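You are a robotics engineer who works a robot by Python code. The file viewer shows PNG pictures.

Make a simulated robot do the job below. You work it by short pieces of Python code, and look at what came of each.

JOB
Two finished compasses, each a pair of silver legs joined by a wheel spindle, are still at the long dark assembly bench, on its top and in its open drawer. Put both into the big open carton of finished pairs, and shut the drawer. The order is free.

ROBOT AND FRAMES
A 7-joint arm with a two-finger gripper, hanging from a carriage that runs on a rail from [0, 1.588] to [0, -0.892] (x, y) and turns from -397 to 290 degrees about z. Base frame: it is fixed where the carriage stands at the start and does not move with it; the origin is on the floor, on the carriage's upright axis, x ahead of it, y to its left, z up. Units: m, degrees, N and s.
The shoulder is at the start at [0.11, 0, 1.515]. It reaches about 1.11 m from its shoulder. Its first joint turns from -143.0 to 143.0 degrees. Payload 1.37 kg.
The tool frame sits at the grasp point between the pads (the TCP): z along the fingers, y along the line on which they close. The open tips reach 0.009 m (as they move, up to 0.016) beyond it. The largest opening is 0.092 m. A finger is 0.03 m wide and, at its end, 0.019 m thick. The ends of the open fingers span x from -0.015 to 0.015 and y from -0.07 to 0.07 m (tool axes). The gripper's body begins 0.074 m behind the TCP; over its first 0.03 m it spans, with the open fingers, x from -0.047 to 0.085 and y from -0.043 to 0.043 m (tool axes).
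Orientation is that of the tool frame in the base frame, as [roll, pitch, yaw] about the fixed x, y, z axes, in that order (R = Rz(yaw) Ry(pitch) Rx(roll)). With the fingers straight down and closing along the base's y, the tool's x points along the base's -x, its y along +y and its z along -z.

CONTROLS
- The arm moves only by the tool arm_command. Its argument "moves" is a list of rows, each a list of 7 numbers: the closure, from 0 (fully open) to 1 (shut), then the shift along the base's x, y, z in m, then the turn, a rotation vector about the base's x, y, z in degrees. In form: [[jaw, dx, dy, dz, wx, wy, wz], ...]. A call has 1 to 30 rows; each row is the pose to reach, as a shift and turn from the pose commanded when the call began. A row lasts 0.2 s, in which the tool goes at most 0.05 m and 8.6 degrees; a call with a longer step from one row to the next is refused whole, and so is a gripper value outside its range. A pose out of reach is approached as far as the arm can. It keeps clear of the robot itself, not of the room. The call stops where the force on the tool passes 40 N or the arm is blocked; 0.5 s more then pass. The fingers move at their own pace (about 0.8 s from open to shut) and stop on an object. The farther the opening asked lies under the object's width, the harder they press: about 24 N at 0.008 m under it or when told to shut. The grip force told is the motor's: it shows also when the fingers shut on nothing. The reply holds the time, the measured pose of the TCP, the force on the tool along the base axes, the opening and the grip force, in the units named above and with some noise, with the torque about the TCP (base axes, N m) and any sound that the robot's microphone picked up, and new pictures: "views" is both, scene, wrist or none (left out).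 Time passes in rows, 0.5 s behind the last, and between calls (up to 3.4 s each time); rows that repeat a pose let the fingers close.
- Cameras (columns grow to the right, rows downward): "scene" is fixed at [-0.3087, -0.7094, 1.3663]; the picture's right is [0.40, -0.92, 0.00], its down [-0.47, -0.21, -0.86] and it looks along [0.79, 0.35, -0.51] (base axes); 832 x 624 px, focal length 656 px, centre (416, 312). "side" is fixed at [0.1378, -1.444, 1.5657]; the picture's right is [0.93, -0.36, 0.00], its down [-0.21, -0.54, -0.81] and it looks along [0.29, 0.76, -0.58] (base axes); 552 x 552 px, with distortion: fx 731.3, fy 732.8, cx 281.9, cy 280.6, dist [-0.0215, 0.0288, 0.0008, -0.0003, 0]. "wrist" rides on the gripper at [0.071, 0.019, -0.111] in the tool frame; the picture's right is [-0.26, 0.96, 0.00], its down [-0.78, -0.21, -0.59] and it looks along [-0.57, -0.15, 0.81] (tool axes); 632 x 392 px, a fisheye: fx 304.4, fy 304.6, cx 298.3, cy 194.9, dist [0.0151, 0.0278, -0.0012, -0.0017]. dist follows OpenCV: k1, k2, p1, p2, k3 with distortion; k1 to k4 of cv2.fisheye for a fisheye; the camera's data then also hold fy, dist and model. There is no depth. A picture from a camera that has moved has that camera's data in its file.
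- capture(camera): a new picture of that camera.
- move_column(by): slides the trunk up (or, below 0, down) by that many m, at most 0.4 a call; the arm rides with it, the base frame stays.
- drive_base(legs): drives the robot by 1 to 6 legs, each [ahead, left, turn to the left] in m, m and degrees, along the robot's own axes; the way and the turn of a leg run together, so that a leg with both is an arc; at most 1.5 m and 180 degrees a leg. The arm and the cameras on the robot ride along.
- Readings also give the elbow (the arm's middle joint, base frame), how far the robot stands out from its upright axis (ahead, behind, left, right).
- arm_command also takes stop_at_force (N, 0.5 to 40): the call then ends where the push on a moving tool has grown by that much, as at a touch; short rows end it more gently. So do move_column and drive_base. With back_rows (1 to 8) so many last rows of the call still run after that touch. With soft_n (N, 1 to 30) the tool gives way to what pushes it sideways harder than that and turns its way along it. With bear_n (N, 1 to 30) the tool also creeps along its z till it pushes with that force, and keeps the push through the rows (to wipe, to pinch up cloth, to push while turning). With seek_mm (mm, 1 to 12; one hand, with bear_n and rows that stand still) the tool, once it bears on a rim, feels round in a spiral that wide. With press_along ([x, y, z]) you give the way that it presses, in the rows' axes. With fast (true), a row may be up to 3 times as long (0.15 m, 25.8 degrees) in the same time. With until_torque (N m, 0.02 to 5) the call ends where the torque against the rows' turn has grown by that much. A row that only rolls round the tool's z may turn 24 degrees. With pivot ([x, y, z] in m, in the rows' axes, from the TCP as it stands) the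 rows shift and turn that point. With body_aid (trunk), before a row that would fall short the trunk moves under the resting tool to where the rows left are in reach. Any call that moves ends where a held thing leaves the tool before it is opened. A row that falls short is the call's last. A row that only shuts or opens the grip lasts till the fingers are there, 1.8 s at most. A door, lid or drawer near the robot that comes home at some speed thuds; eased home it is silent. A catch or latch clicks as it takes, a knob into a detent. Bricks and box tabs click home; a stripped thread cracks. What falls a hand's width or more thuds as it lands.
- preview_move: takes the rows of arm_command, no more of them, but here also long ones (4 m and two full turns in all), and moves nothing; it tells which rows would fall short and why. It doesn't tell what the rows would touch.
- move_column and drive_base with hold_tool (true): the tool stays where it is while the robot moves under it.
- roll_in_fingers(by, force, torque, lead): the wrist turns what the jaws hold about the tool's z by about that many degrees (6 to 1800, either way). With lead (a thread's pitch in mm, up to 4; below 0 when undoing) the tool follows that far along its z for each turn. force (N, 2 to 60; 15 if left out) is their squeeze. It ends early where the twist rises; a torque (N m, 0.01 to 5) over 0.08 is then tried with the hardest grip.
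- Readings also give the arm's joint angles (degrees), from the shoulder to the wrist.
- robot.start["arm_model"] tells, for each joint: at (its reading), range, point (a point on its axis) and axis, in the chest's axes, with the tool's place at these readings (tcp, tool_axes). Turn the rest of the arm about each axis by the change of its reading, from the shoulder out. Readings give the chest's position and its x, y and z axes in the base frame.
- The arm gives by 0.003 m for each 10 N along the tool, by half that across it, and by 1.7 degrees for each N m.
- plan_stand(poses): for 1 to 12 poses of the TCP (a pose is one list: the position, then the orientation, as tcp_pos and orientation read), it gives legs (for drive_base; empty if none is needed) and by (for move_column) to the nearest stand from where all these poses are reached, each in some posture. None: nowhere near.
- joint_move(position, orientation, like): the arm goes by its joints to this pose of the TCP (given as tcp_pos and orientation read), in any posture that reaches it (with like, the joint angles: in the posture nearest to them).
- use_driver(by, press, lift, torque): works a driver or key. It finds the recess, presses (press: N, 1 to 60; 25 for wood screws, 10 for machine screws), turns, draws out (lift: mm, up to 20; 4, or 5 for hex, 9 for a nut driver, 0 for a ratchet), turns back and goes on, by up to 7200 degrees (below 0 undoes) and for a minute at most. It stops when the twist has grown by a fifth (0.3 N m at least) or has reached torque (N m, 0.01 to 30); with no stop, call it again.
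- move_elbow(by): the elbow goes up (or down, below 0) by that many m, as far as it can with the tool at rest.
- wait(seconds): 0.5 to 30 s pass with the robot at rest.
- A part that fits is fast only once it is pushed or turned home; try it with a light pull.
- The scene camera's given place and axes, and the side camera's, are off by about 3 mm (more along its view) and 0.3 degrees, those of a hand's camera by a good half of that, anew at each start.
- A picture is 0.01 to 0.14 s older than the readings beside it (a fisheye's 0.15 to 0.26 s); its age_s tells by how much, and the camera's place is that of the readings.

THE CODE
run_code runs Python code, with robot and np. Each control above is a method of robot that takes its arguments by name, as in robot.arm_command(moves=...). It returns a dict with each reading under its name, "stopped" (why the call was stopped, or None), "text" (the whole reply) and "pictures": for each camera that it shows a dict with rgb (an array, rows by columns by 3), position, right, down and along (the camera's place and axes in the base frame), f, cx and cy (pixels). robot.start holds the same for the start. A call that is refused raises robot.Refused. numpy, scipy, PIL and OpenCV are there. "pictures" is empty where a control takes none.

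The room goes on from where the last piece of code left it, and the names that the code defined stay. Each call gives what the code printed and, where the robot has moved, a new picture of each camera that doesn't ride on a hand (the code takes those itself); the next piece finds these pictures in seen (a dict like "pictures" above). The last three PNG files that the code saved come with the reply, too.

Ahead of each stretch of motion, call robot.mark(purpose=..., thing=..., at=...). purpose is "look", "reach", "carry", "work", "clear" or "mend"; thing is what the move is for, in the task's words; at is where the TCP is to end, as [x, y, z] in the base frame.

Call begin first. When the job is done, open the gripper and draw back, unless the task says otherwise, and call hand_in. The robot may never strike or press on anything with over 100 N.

Request:
begin()

```text
The code runs in /workdir/runs/start0.
time: 0.0
tcp_pos: [0.4939, -0.0376, 0.9824]
orientation: [-179.9, -0.1, 180.0]
ft_force: [1.0, -0.7, -0.1]
torque: [0.01, 0.01, -0.02]
grip_width: 0.092
grip_force: 0.0
joint angles: [6.2, 7.1, 35.6, 33.9, 93.3, -39.3, 44.0]
elbow: [0.3356, -0.1953, 1.2024]
trunk travel left (down, up): [-0.347, 0.234]
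robot x, y, heading: [-0.0003, -0.0045, 0.1]
stands out: [0.563, 0.14, 0.1, 0.275]
chest position: [0.0009, -0.0003, 1.4301]
chest axes: [[1.0, 0.0, 0.0], [0.0, 1.0, 0.0], [0.0, 0.0, 1.0]]
at 0 s; pictures: scene, side
```

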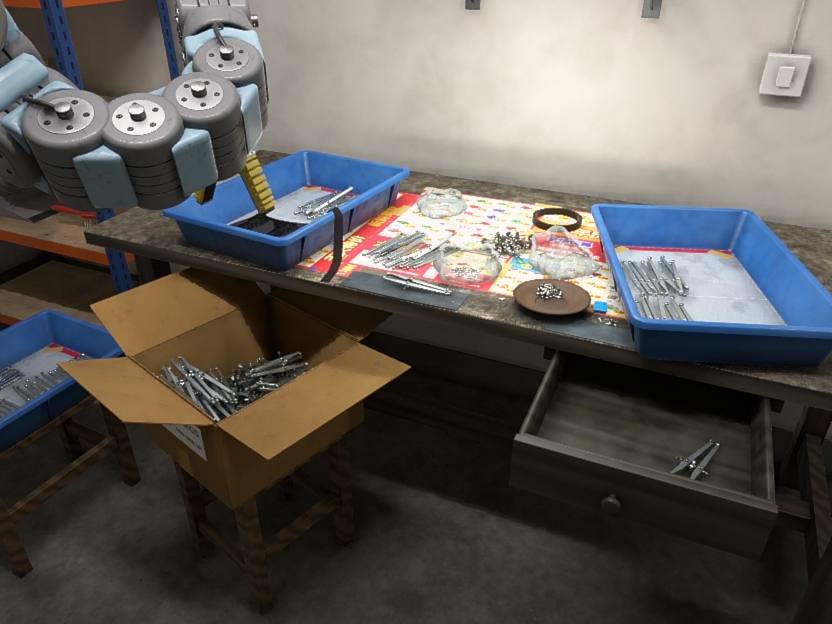

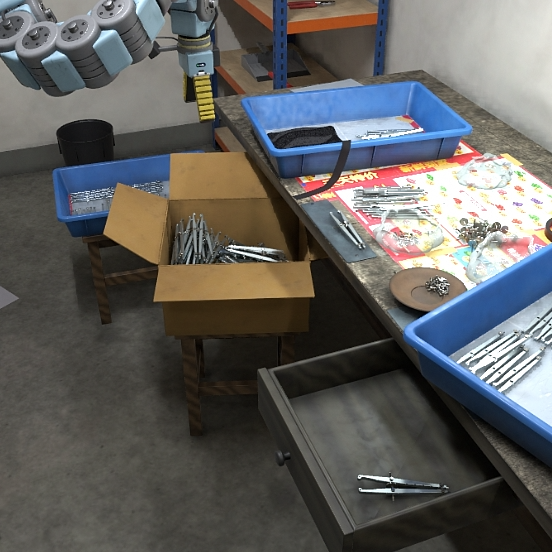

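```python
from PIL import Image
import cv2, json
print(robot.start.keys())
print(robot.start["arm_model"])
P=robot.start["pictures"]
for k,v in P.items():
    print(k,{a:b for a,b in v.items() if a!='rgb'})
def crop(pic,box,s,name):
    im=Image.fromarray(np.asarray(pic['rgb']).astype('uint8')).crop(box)
    im=im.resize((im.width*s,im.height*s),Image.BICUBIC); im.save(name)
crop(P['scene'],(330,210,530,330),6,'a.png')
crop(P['side'],(290,170,450,290),7,'b.png')
w=robot.capture(camera='wrist')
print(w['text'])
W=w['pictures']['wrist']
print({a:b for a,b in W.items() if a!='rgb'})
crop(W,(0,0,632,392),2,'c.png')
```

```text
dict_keys(['stopped', 'text', 'time', 'tcp_pos', 'orientation', 'ft_force', 'torque', 'grip_width', 'grip_force', 'joint angles', 'elbow', 'trunk travel left (down, up)', 'robot x, y, heading', 'stands out', 'chest position', 'chest axes', 'pictures', 'arm_model'])
{'at': [6.18, 7.11, 35.56, 33.93, 93.25, -39.34, 43.98], 'range': [[-141.0, 141.0], [-24.0, 37.0], [-36.0, 36.0], [-17.0, 37.0], [-164.0, 164.0], [-39.0, 39.0], [-172.0, 172.0]], 'point': [[0.11, 0.0, 0.085], [0.135, -0.0027, -0.1337], [0.1755, -0.047, -0.2489], [0.3331, -0.194, -0.2289], [0.3765, -0.1522, -0.1969], [0.4944, -0.0385, -0.2344], [0.4944, -0.0385, -0.2944]], 'axis': [[0.0, 0.0, -1.0], [-0.3228, -2.9826, 0.0], [-1.8521, 0.2004, -0.7278], [-1.5086, -1.1386, 3.5253], [0.6357, 0.6125, 0.4698], [2.0815, -2.1604, -0.0001], [0.0, 0.0, -1.0]], 'slides': [False, False, False, False, False, False, False], 'tcp': [0.4944, -0.0385, -0.4474], 'tool_axes': [[-1.0, 0.0008, 0.0], [0.0008, 1.0, 0.0], [0.0, 0.0, -1.0]]}
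scene {'position': array([-0.3087, -0.7094,  1.3663]), 'right': array([ 0.4029, -0.9152,  0.    ]), 'down': array([-0.4687, -0.2063, -0.8589]), 'along': array([ 0.7861,  0.3461, -0.5121]), 'f': 656.2, 'cx': 416.0, 'cy': 312.0, 'age_s': 0.032}
wrist {'position': array([ 0.4234, -0.0195,  1.0923]), 'right': array([ 2.629e-01,  9.649e-01, -9.000e-04]), 'down': array([ 0.78  , -0.2119,  0.5888]), 'along': array([ 0.5679, -0.1555, -0.8083]), 'f': 304.4, 'cx': 298.3, 'cy': 194.9, 'fy': 304.6, 'dist': array([ 0.0151,  0.0278, -0.0012, -0.0017]), 'model': 'fisheye', 'age_s': 0.252}
side {'position': array([ 0.1378, -1.444 ,  1.5657]), 'right': array([ 0.9332, -0.3595,  0.    ]), 'down': array([-0.2097, -0.5444, -0.8122]), 'along': array([ 0.292 ,  0.7579, -0.5834]), 'f': 731.3, 'cx': 281.9, 'cy': 280.6, 'fy': 732.8, 'dist': array([-0.0215,  0.0288,  0.0008, -0.0003,  0.    ]), 'model': 'radial', 'age_s': 0.041}
taken
{'position': array([ 0.4234, -0.0195,  1.0923]), 'right': array([ 2.629e-01,  9.649e-01, -9.000e-04]), 'down': array([ 0.78  , -0.2119,  0.5888]), 'along': array([ 0.5679, -0.1555, -0.8083]), 'f': 304.4, 'cx': 298.3, 'cy': 194.9, 'fy': 304.6, 'dist': array([ 0.0151,  0.0278, -0.0012, -0.0017]), 'model': 'fisheye', 'age_s': 0.252}
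at 0 s; pictures: a.png, b.png, c.png
```

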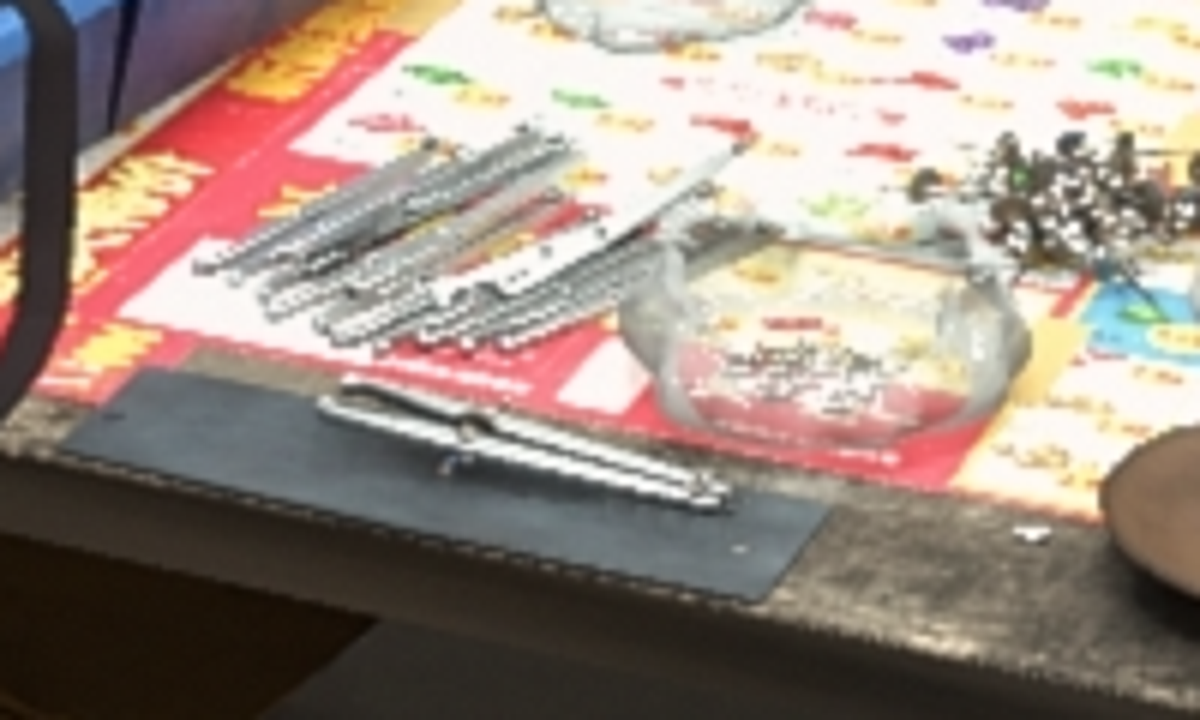

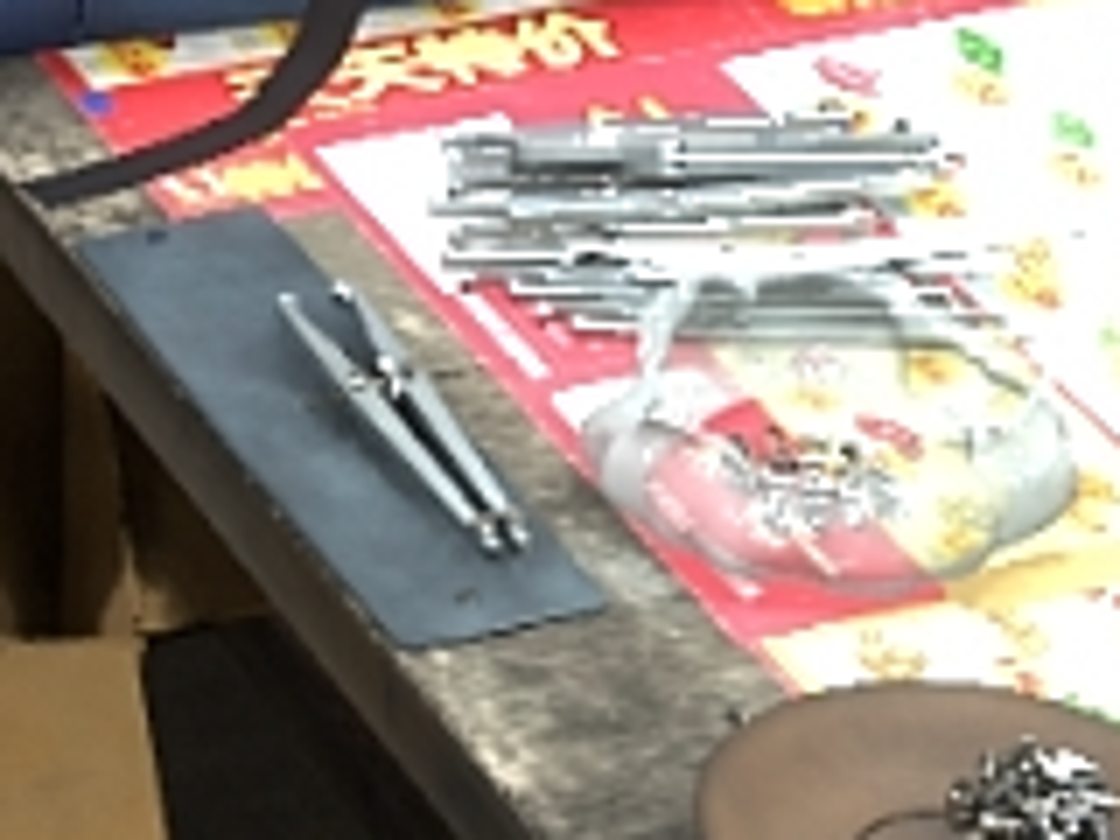

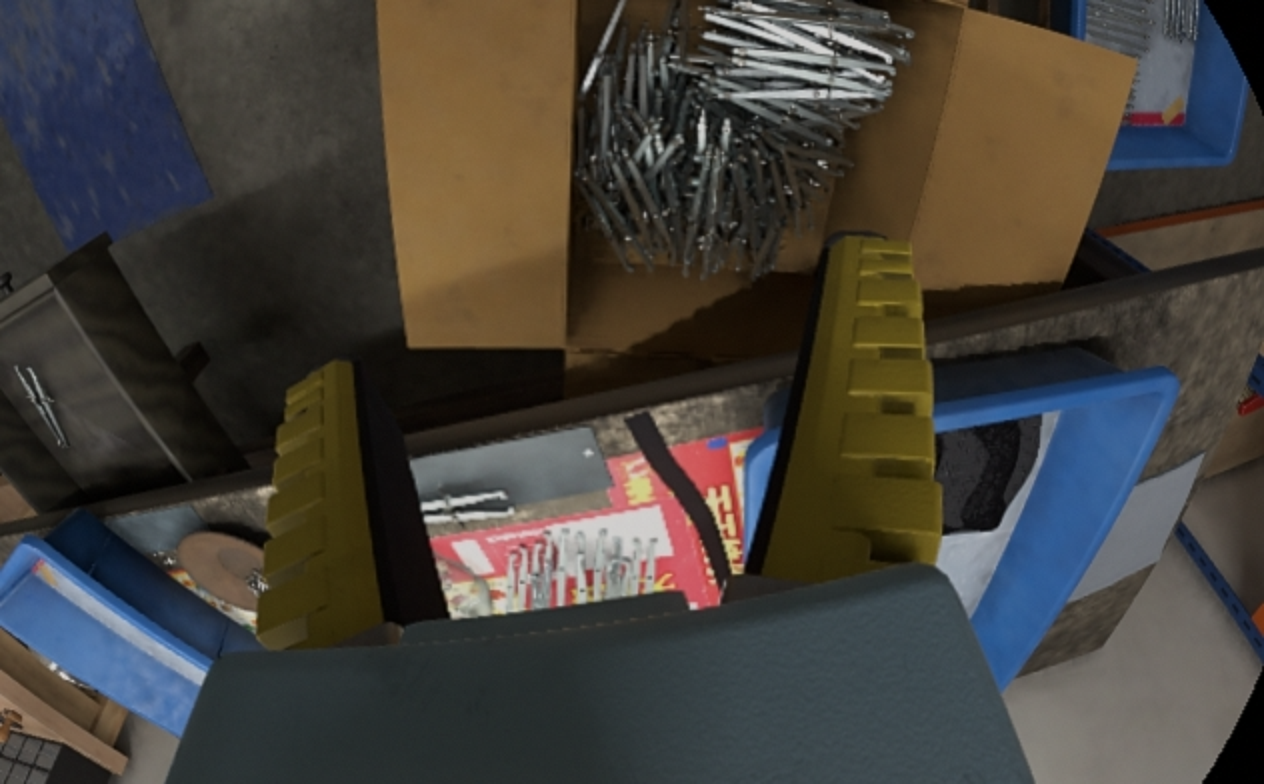

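```python
def ray(pic,u,v):
    K=np.array([[pic['f'],0,pic['cx']],[0,pic.get('fy',pic['f']),pic['cy']],[0,0,1.]])
    p=np.array([[[u,v]]],float)
    m=pic.get('model')
    if m=='fisheye': n=cv2.fisheye.undistortPoints(p,K,np.array(pic['dist'],float).reshape(4,1))[0,0]
    elif m=='radial': n=cv2.undistortPoints(p,K,np.array(pic['dist'],float))[0,0]
    else: n=np.array([(u-pic['cx'])/pic['f'],(v-pic['cy'])/pic['f']])
    d=n[0]*np.array(pic['right'])+n[1]*np.array(pic['down'])+np.array(pic['along'])
    return np.array(pic['position'],float),d/np.linalg.norm(d)
def proj(pic,X):
    X=np.atleast_2d(np.array(X,float))
    R=np.array([pic['right'],pic['down'],pic['along']],float)
    c=(X-np.array(pic['position']))@R.T
    K=np.array([[pic['f'],0,pic['cx']],[0,pic.get('fy',pic['f']),pic['cy']],[0,0,1.]])
    m=pic.get('model')
    if m=='fisheye': return cv2.fisheye.projectPoints(c.reshape(-1,1,3),np.zeros(3),np.zeros(3),K,np.array(pic['dist'],float).reshape(4,1))[0].reshape(-1,2)
    return cv2.projectPoints(c,np.zeros(3),np.zeros(3),K,np.array(pic.get('dist',np.zeros(5)),float))[0].reshape(-1,2)
def tri(*obs):
    A=np.zeros((3,3));b=np.zeros(3);rs=[]
    for pic,u,v in obs:
        o,d=ray(pic,u,v);M=np.eye(3)-np.outer(d,d);A+=M;b+=M@o;rs.append((o,M))
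    X=np.linalg.solve(A,b)
    return X.round(4),[round(float(np.linalg.norm(M@(X-o))),4) for o,M in rs]
def onz(pic,u,v,z):
    o,d=ray(pic,u,v);return (o+d*(z-o[2])/d[2]).round(4)
def crop(pic,box,s,name,gain=1.0,gam=1.0):
    a=np.asarray(pic['rgb']).astype(float)/255
    a=np.clip((a**gam)*gain,0,1)*255
    im=Image.fromarray(a.astype('uint8')).crop(box)
    im=im.resize((im.width*s,im.height*s),Image.BICUBIC); im.save(name)
def uc(box,s,x,y): return (box[0]+(x+.5)/s-.5, box[1]+(y+.5)/s-.5)
S=P['scene'];D=P['side']
A=lambda x,y:(S,)+uc((330,210),6,x,y)
B=lambda x,y:(D,)+uc((290,170),7,x,y)
C=lambda x,y:(W,)+uc((0,0),2,x,y)
print('tip near',tri(A(325,405),B(287,299)),tri(A(325,405),B(287,299),C(505,495)))
print('tip far',tri(A(347,383),B(342,289)),tri(A(347,383),B(342,289),C(512,511)))
print('head near',tri(A(712,502),B(490,545)))
print('head far',tri(A(722,490),B(522,540)))
print('wheel',tri(A(472,425),B(390,372)))
print('mat corners',tri(A(60,448),B(78,245),C(592,428)),tri(A(762,602),B(402,648)),tri(A(832,507),B(607,603)),tri(A(150,367),B(258,208),C(612,487)))
crop(S,(490,330,810,580),4,'a.png',gam=0.7)
crop(D,(240,320,552,552),4,'b.png',gam=0.7)
crop(S,(40,250,430,530),3,'c.png',gam=0.8)
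```

```text
tip near (array([ 0.7418, -0.1758,  0.7462]), [0.0008, 0.0008]) (array([ 0.7389, -0.1811,  0.7513]), [0.0038, 0.0022, 0.0044])
tip far (array([ 0.7616, -0.1744,  0.7449]), [0.0008, 0.0008]) (array([ 0.7572, -0.1814,  0.7515]), [0.0049, 0.0025, 0.005])
head near (array([ 0.7458, -0.3146,  0.7376]), [0.0011, 0.0011])
head far (array([ 0.7568, -0.3138,  0.7364]), [0.0011, 0.0011])
wheel (array([ 0.7551, -0.224 ,  0.7431]), [0.0002, 0.0002])
mat corners (array([ 0.7026, -0.0988,  0.7346]), [0.0037, 0.0025, 0.0047]) (array([ 0.701 , -0.349 ,  0.7328]), [0.0005, 0.0005]) (array([ 0.7677, -0.3485,  0.7325]), [0.0008, 0.0008]) (array([ 0.7661, -0.0994,  0.7359]), [0.0041, 0.0025, 0.0049])
at 0 s; pictures: a.png, b.png, c.png
```

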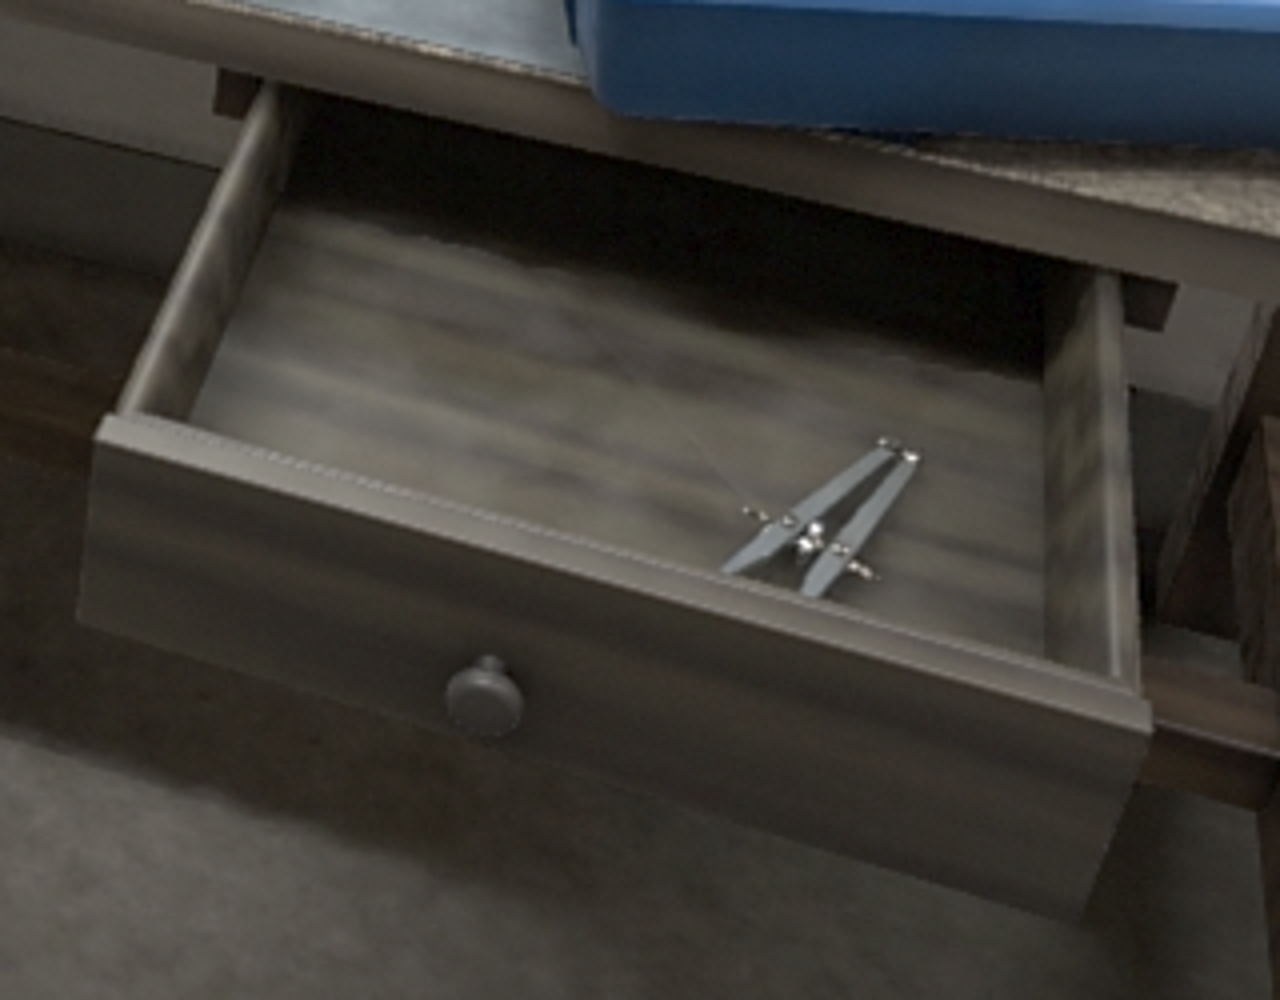

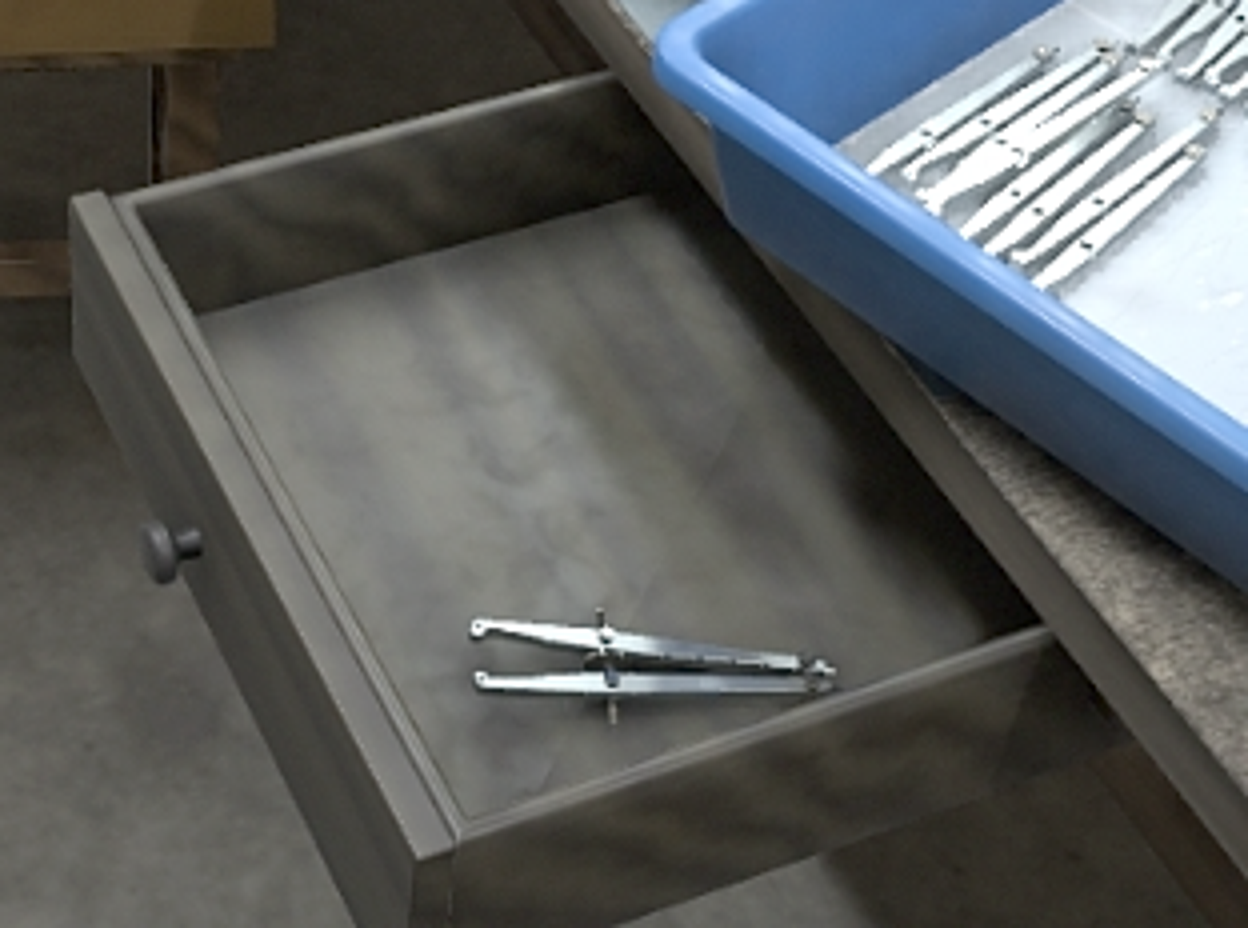

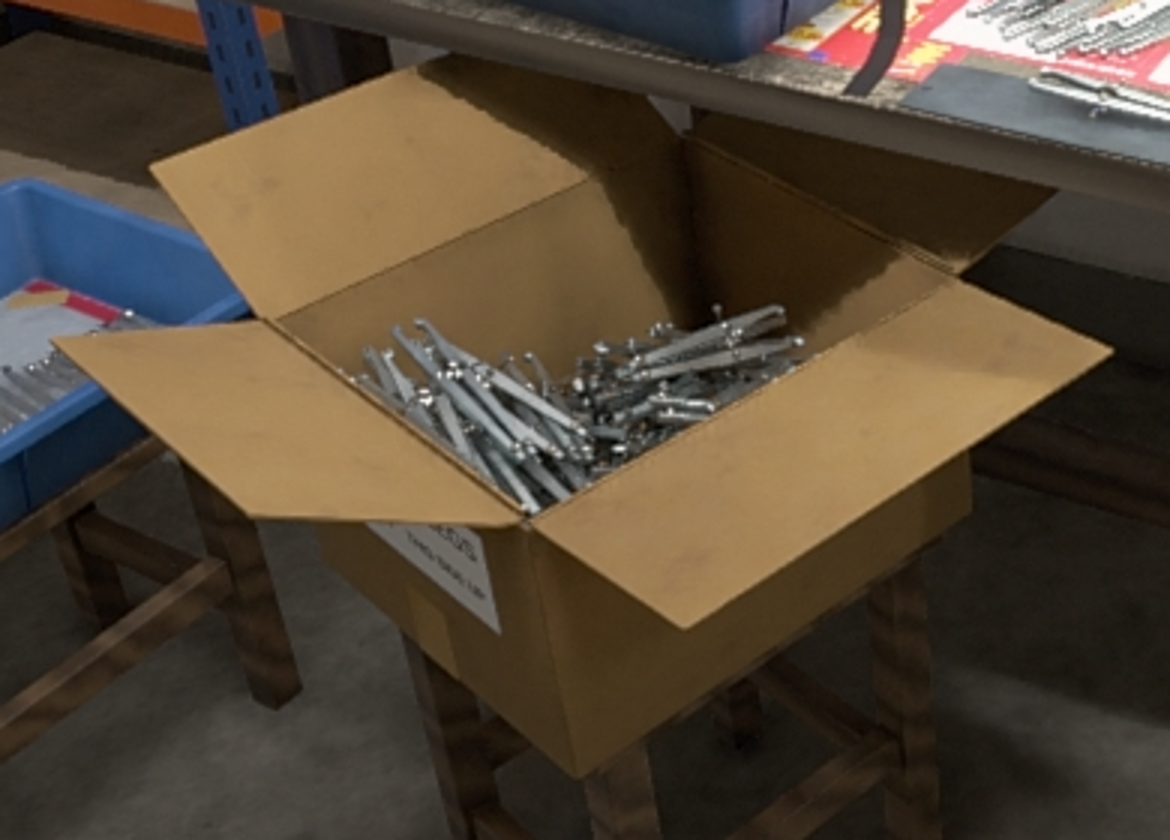

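```python
A=lambda x,y:(S,)+uc((490,330),4,x,y)
B=lambda x,y:(D,)+uc((240,320),4,x,y)
print('pivot L',tri(A(787,522),B(606,636)))
print('pivot R',tri(A(840,551),B(611,678)))
print('spin L',tri(A(744,511),B(600,608)))
print('spin R',tri(A(879,577),B(613,724)))
print('head L',tri(A(886,443),B(820,667)))
print('head R',tri(A(912,457),B(822,683)))
print('front top L outer',tri(A(96,437),B(71,199)))
print('front top L inner',tri(A(108,416),B(102,191)))
print('front top R outer',tri(A(1150,732),B(417,858)))
print('front top R inner',tri(A(1147,702),B(455,846)))
print('front bottom L',tri(A(78,617),B(73,358)))
print('knob',tri(A(484,703),B(155,552)))
print('side L at bench',tri(A(268,84),B(608,72)))
print('side R at bench',tri(A(1108,272),B(1045,630)))
for z in (0.58,0.59,0.6,0.61):
    print(z,'floor',onz(*B(197,316),z),onz(*B(645,195),z),onz(*A(190,418),z),onz(*A(280,200),z),onz(*A(1045,650),z),onz(*A(1043,380),z))
A=lambda x,y:(S,)+uc((40,250),3,x,y)
crop(D,(90,140,340,350),5,'a.png',gam=0.8)
crop(W,(180,0,580,200),3,'b.png',gam=0.8)
crop(D,(345,460,465,510),10,'c.png',gam=0.8)
```

```text
pivot L (array([ 0.5775, -0.7913,  0.6258]), [0.0011, 0.0011])
pivot R (array([ 0.5688, -0.8113,  0.6264]), [0.0006, 0.0006])
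spin L (array([ 0.5836, -0.7751,  0.6211]), [0.0005, 0.0005])
spin R (array([ 0.5621, -0.8273,  0.6228]), [0.0021, 0.0021])
head L (array([ 0.6566, -0.8273,  0.6143]), [0.002, 0.002])
head R (array([ 0.651 , -0.8368,  0.6162]), [0.0008, 0.0008])
front top L outer (array([ 0.4399, -0.5413,  0.6929]), [0.0012, 0.0012])
front top L inner (array([ 0.454 , -0.5418,  0.6927]), [0.0007, 0.0007])
front top R outer (array([ 0.4391, -0.9009,  0.6952]), [0.0009, 0.0009])
front top R inner (array([ 0.4538, -0.9006,  0.6943]), [0.001, 0.001])
front bottom L (array([ 0.4392, -0.5421,  0.598 ]), [0.0027, 0.0027])
knob (array([ 0.4199, -0.6967,  0.6389]), [0.0008, 0.0008])
side L at bench (array([ 0.7029, -0.5453,  0.6901]), [0.0023, 0.0023])
side R at bench (array([ 0.7017, -0.8934,  0.693 ]), [0.0025, 0.0025])
0.58 floor [ 0.5065 -0.5238  0.58  ] [ 0.7442 -0.5258  0.58  ] [ 0.5961 -0.547   0.58  ] [ 0.7726 -0.5464  0.58  ] [ 0.5987 -0.8961  0.58  ] [ 0.7774 -0.895   0.58  ]
0.59 floor [ 0.5027 -0.5331  0.59  ] [ 0.7381 -0.5351  0.59  ] [ 0.5846 -0.5491  0.59  ] [ 0.7589 -0.5484  0.59  ] [ 0.5872 -0.8937  0.59  ] [ 0.7636 -0.8926  0.59  ]
0.6 floor [ 0.499  -0.5425  0.6   ] [ 0.7319 -0.5444  0.6   ] [ 0.5731 -0.5511  0.6   ] [ 0.7451 -0.5505  0.6   ] [ 0.5756 -0.8914  0.6   ] [ 0.7498 -0.8903  0.6   ]
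0.61 floor [ 0.4952 -0.5518  0.61  ] [ 0.7258 -0.5537  0.61  ] [ 0.5616 -0.5532  0.61  ] [ 0.7314 -0.5526  0.61  ] [ 0.5641 -0.889   0.61  ] [ 0.7359 -0.8879  0.61  ]
at 0 s; pictures: a.png, b.png, c.png
```

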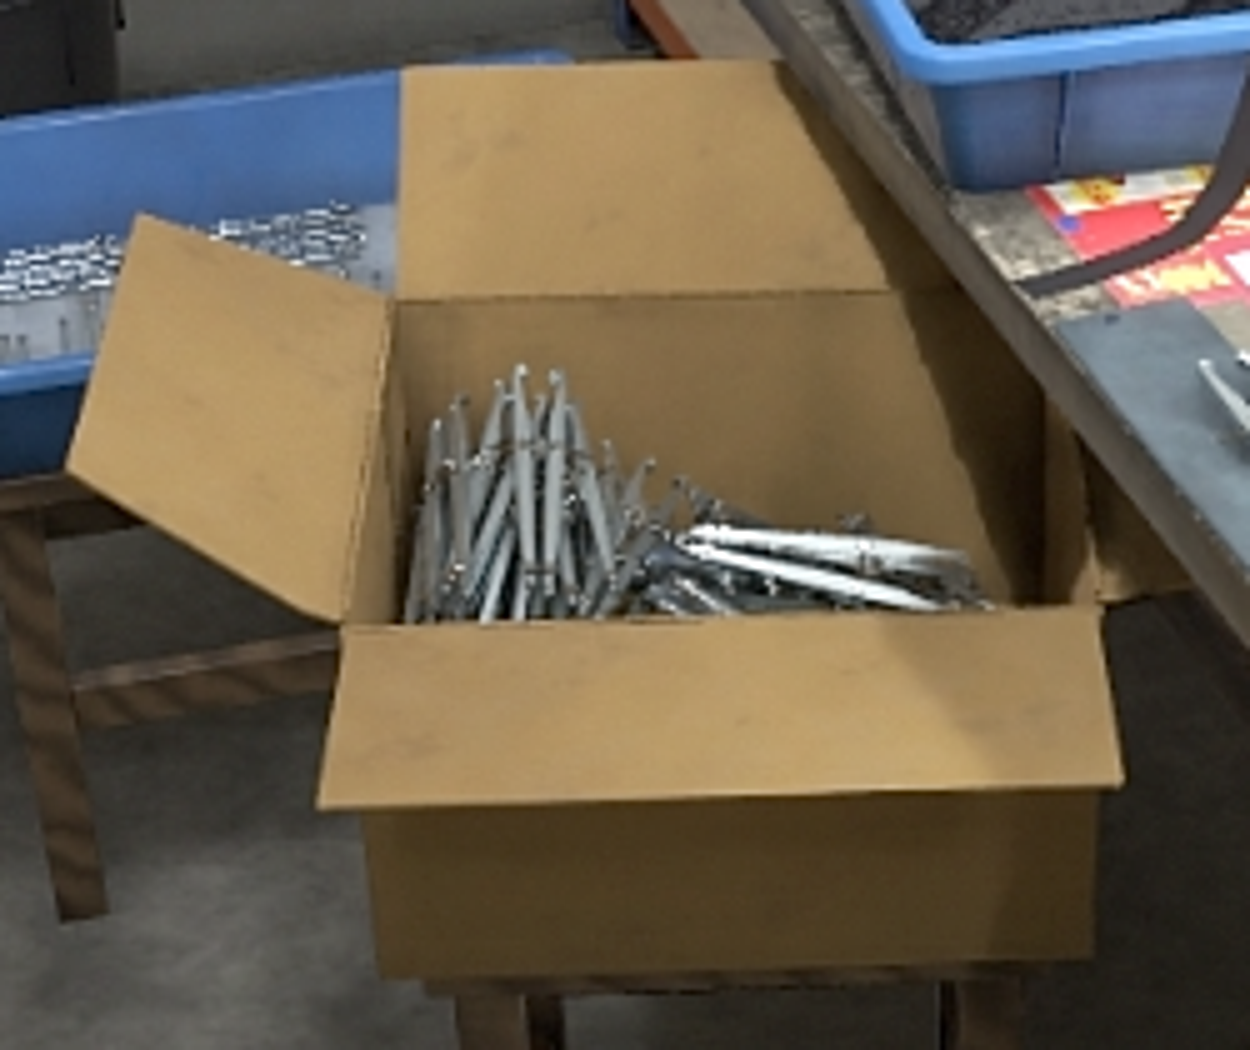

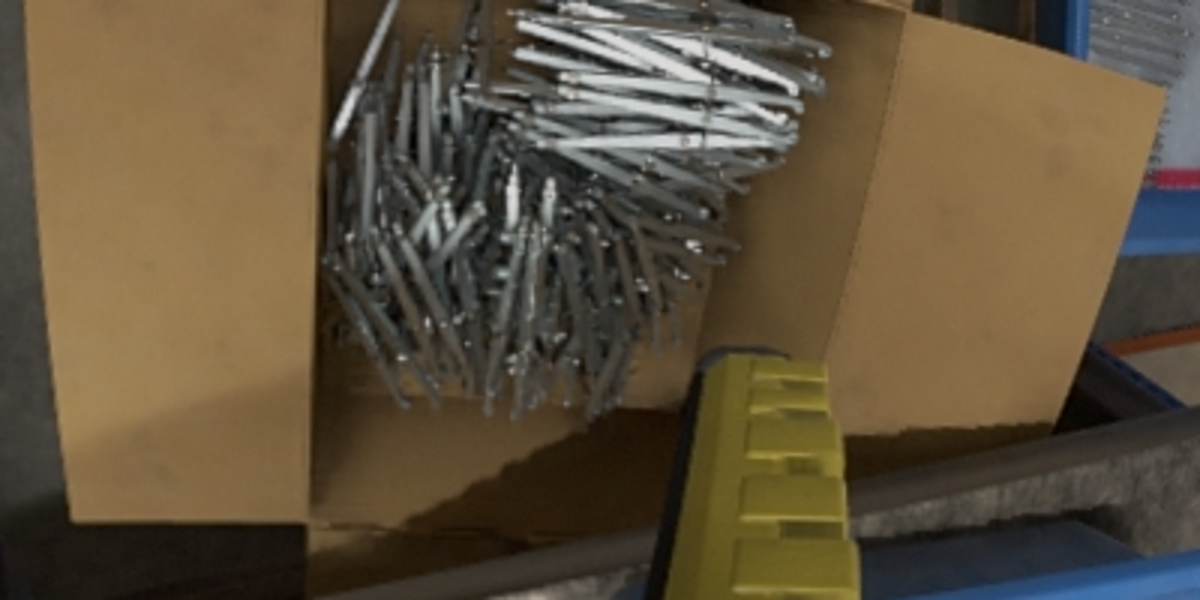

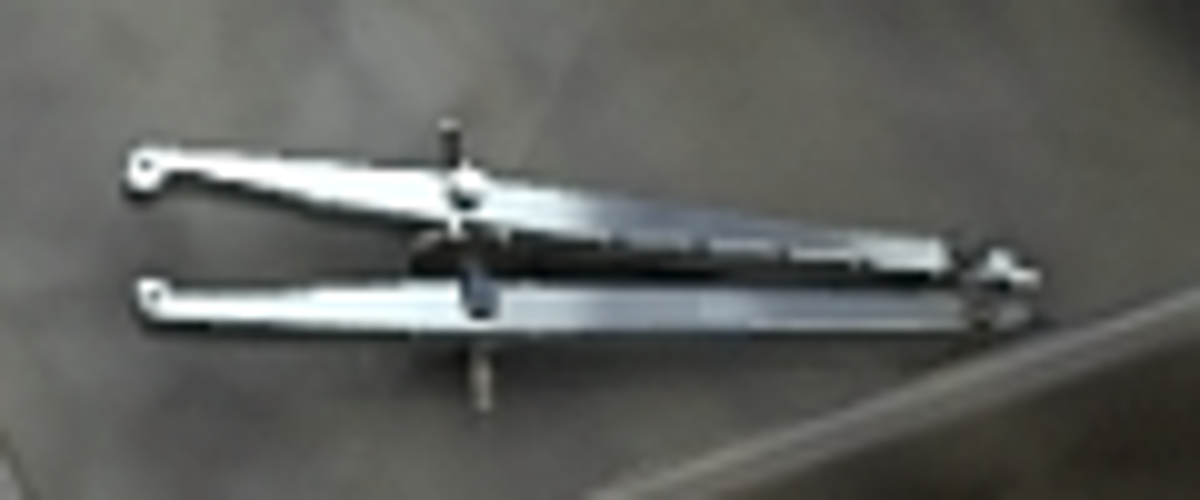

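```python
A=lambda x,y:(S,)+uc((40,250),3,x,y)
B=lambda x,y:(D,)+uc((90,140),5,x,y)
C=lambda x,y:(W,)+uc((180,0),3,x,y)
print('rim near-right',tri(A(527,522),B(343,626)))
print('rim near-left',tri(A(265,319),B(393,298)),tri(A(265,319),B(393,298),C(908,12)))
print('rim far-right',tri(A(955,276),B(1100,606)),tri(A(955,276),B(1100,606),C(308,524)))
print('rim far-left',onz(*A(686,134),0.6))
print('flap R1',tri(A(686,629),B(318,808)),'R2',tri(A(1113,351),B(1123,783)),tri(A(1113,351),B(1123,783),C(72,522)))
print('flap N1',tri(A(52,340),B(138,213)),'N2',tri(A(250,517),B(66,470)))
print('flap L1',tri(A(151,166),B(402,68)))
print('bottom',tri(A(578,778),B(382,978)),tri(A(971,511),B(1092,958)))
print('pile top tips',tri(A(420,322),B(556,374),C(797,135)),tri(A(396,331),B(521,370),C(797,104)))
print('pile top heads',tri(A(588,437),B(548,590),C(535,143)))
print('pile 2 heads',tri(A(628,365),B(693,533),C(550,183)),tri(A(625,377),B(683,547),C(514,175)))
print('pile 2 tips',tri(A(780,311),C(515,415)),tri(A(800,342),C(489,410)))
B=lambda x,y:(D,)+uc((345,460),10,x,y)
print('drawer compass tips',onz(*B(145,168),0.631),onz(*B(155,297),0.631))
print('tray corner', tri((S,635,324),(D,408,333)), onz(S,830,333,0.82), onz(D,550,432,0.82))
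print('left tray corner', tri((S,283,243),(D,272,154)),tri((S,165,213),(D,243,99)))
crop(S,(580,180,832,400),5,'a.png')
crop(W,(190,220,300,310),10,'b.png')
```

```text
rim near-right (array([ 0.3763, -0.0153,  0.5926]), [0.0003, 0.0003])
rim near-left (array([0.4747, 0.2855, 0.5921]), [0.0016, 0.0016]) (array([0.4747, 0.2838, 0.5927]), [0.0021, 0.0014, 0.0015])
rim far-right (array([ 0.7183, -0.1216,  0.589 ]), [0.0014, 0.0014]) (array([ 0.7139, -0.129 ,  0.5956]), [0.0045, 0.0022, 0.0037])
rim far-left [0.8009 0.1645 0.6   ]
flap R1 (array([ 0.3319, -0.1605,  0.6006]), [0.0004, 0.0004]) R2 (array([ 0.6671, -0.2683,  0.5997]), [0.0008, 0.0008]) (array([ 0.6643, -0.2737,  0.6056]), [0.0041, 0.0018, 0.0041])
flap N1 (array([0.3506, 0.3255, 0.6456]), [0.0003, 0.0003]) N2 (array([0.2705, 0.0812, 0.6461]), [0.0, 0.0])
flap L1 (array([0.5176, 0.4133, 0.6622]), [0.0008, 0.0008])
bottom (array([ 0.3746, -0.0162,  0.3784]), [0.0001, 0.0001]) (array([ 0.7176, -0.1247,  0.3741]), [0.0008, 0.0008])
pile top tips (array([0.5444, 0.2166, 0.5661]), [0.0008, 0.0003, 0.0005]) (array([0.5246, 0.2176, 0.5714]), [0.0022, 0.0012, 0.0017])
pile top heads (array([0.5123, 0.0598, 0.5367]), [0.0057, 0.0183, 0.0154])
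pile 2 heads (array([0.5622, 0.058 , 0.5576]), [0.0062, 0.0081, 0.0135]) (array([0.5497, 0.0422, 0.5617]), [0.0047, 0.0104, 0.0103])
pile 2 tips (array([0.7023, 0.0171, 0.5344]), [0.0039, 0.0039]) (array([0.7051, 0.0023, 0.5096]), [0.0055, 0.0055])
drawer compass tips [ 0.5284 -0.7734  0.631 ] [ 0.5187 -0.7968  0.631 ]
tray corner (array([ 0.6537, -0.6703,  0.8097]), [0.0004, 0.0004]) [ 0.7293 -0.9503  0.82  ] [ 0.7249 -0.935   0.82  ]
left tray corner (array([0.6741, 0.0117, 0.8148]), [0.0015, 0.0015]) (array([0.7177, 0.3534, 0.8105]), [0.0028, 0.0028])
at 0 s; pictures: a.png, b.png
```

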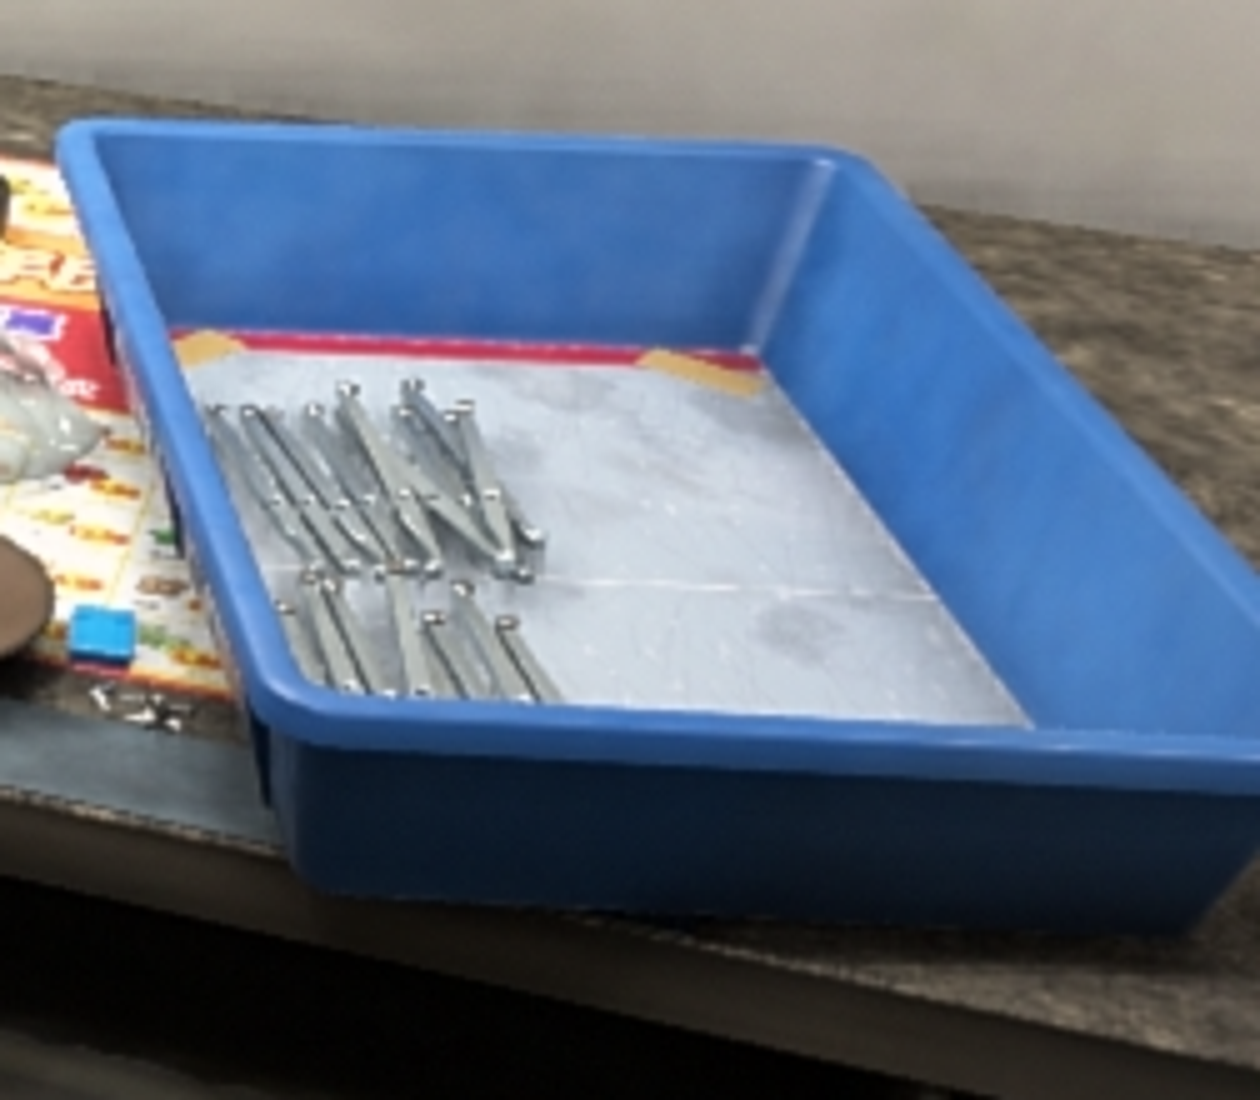

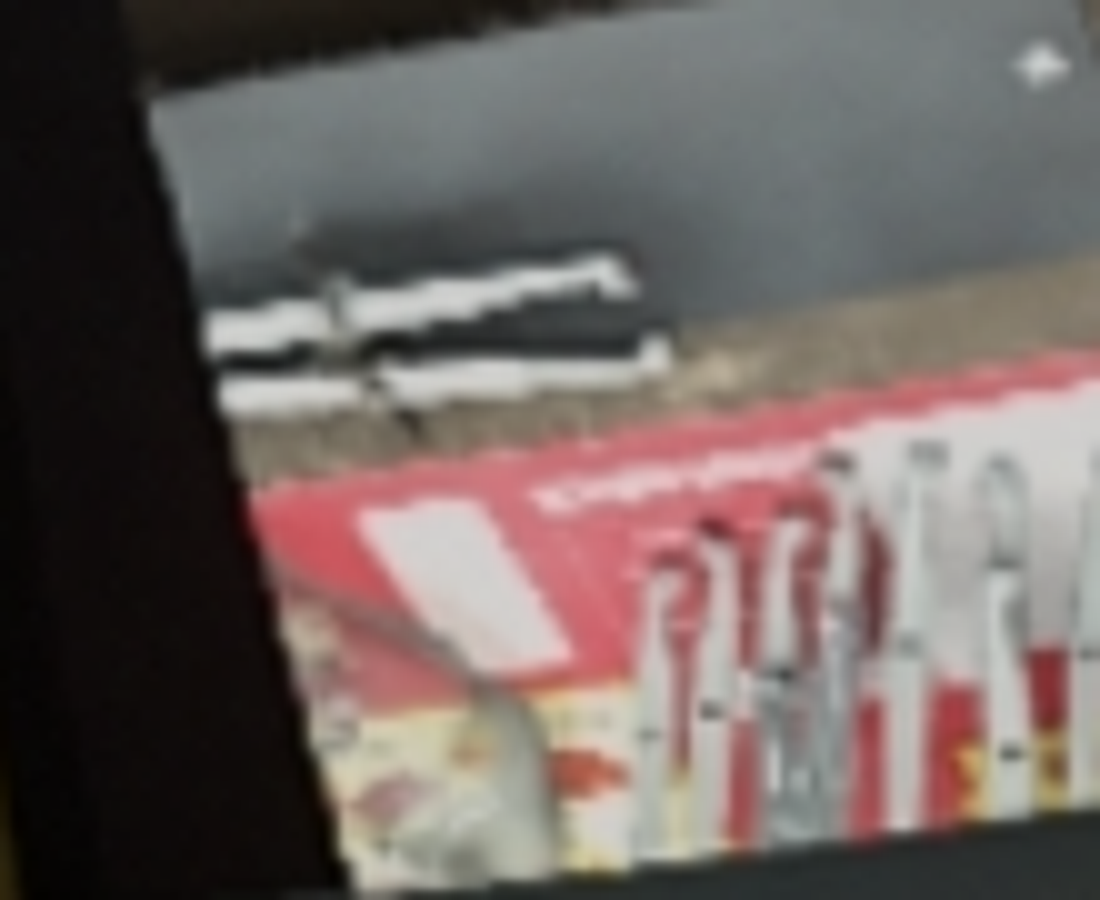

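```python
from scipy.spatial.transform import Rotation as Rot
R0=Rot.from_matrix(np.diag([-1,1,-1.]))
def ori(yaw,lean=0,side=0): return Rot.from_euler('z',yaw,degrees=True)*Rot.from_euler('y',lean,degrees=True)*Rot.from_euler('x',side,degrees=True)*R0
def pose(p,R): return list(map(float,p))+list(map(float,R.as_euler('xyz',degrees=True)))
g1=[0.751,-0.25,0.745]; g2=[0.597,-0.81,0.622]; dr=[0.57,0.06,0.57]
for nm,ps in dict(g1p=[pose(g1,ori(90))],g1m=[pose(g1,ori(-90))],drop=[pose(dr,ori(72))],dropm=[pose(dr,ori(-108))],drop0=[pose(dr,ori(-18))],g2=[pose(g2,ori(-20))],
   both=[pose(g1,ori(90)),pose(dr,ori(72))],all=[pose(g1,ori(90)),pose(dr,ori(72)),pose(g2,ori(-20))]).items():
    r=robot.plan_stand(poses=ps); print(nm,r['text'] if r else r)
p0=np.array(robot.start['tcp_pos'])
for yaw in (90,-90):
    r=robot.preview_move(moves=[[0.5,*(np.array(g1)+[0,0,0.1]-p0),0,0,yaw],[0.5,*(np.array(g1)-p0),0,0,yaw]])
    print(yaw,r['text'])
crop(D,(0,0,260,140),5,'a.png')
crop(S,(0,0,300,230),4,'b.png')
A=lambda x,y:(S,)+uc((330,210),6,x,y)
B=lambda x,y:(D,)+uc((290,170),7,x,y)
print('bag',onz(*B(585,440),0.75),onz(*B(620,510),0.74),onz(*B(700,575),0.74),onz(*A(680,420),0.74),onz(*A(800,445),0.74),onz(*A(622,320),0.75))
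print('legs',onz(*B(445,262),0.735),onz(*B(550,318),0.735),onz(*A(500,347),0.735))
```

```text
g1p legs: [[0.0, -0.0747, 0.0]]
by: -0.3
g1m legs: [[0.0, -0.0747, 0.0]]
by: -0.3
drop legs: []
by: -0.2
dropm legs: []
by: -0.2
drop0 legs: []
by: -0.2
g2 legs: [[0.0001, -0.4501, 0.0]]
by: -0.3
both legs: [[0.0, -0.0747, 0.0]]
by: -0.3
all legs: [[0.0001, -0.3747, 0.0]]
by: -0.3
90 would fall short: row 1, 2 (row 1: the arm can't take that pose from this posture; short by 0.015 m and 3.0 degrees; the last pose is in reach with the trunk moved by -0.15 m; with body_aid the robot looks for a place from which the rows are in reach)
-90 would fall short: row 1, 2 (row 1: the arm can't take that pose from this posture; short by 0.014 m and 3.0 degrees; the last pose is in reach with the trunk moved by -0.15 m; with body_aid the robot looks for a place from which the rows are in reach)
bag [ 0.7878 -0.2914  0.75  ] [ 0.7876 -0.3163  0.74  ] [ 0.7934 -0.3561  0.74  ] [ 0.7925 -0.2843  0.74  ] [ 0.7921 -0.3277  0.74  ] [ 0.8359 -0.245   0.75  ]
legs [ 0.8067 -0.1567  0.735 ] [ 0.8226 -0.2007  0.735 ] [ 0.8267 -0.2024  0.735 ]
at 0 s; pictures: scene, side, a.png, b.png
```

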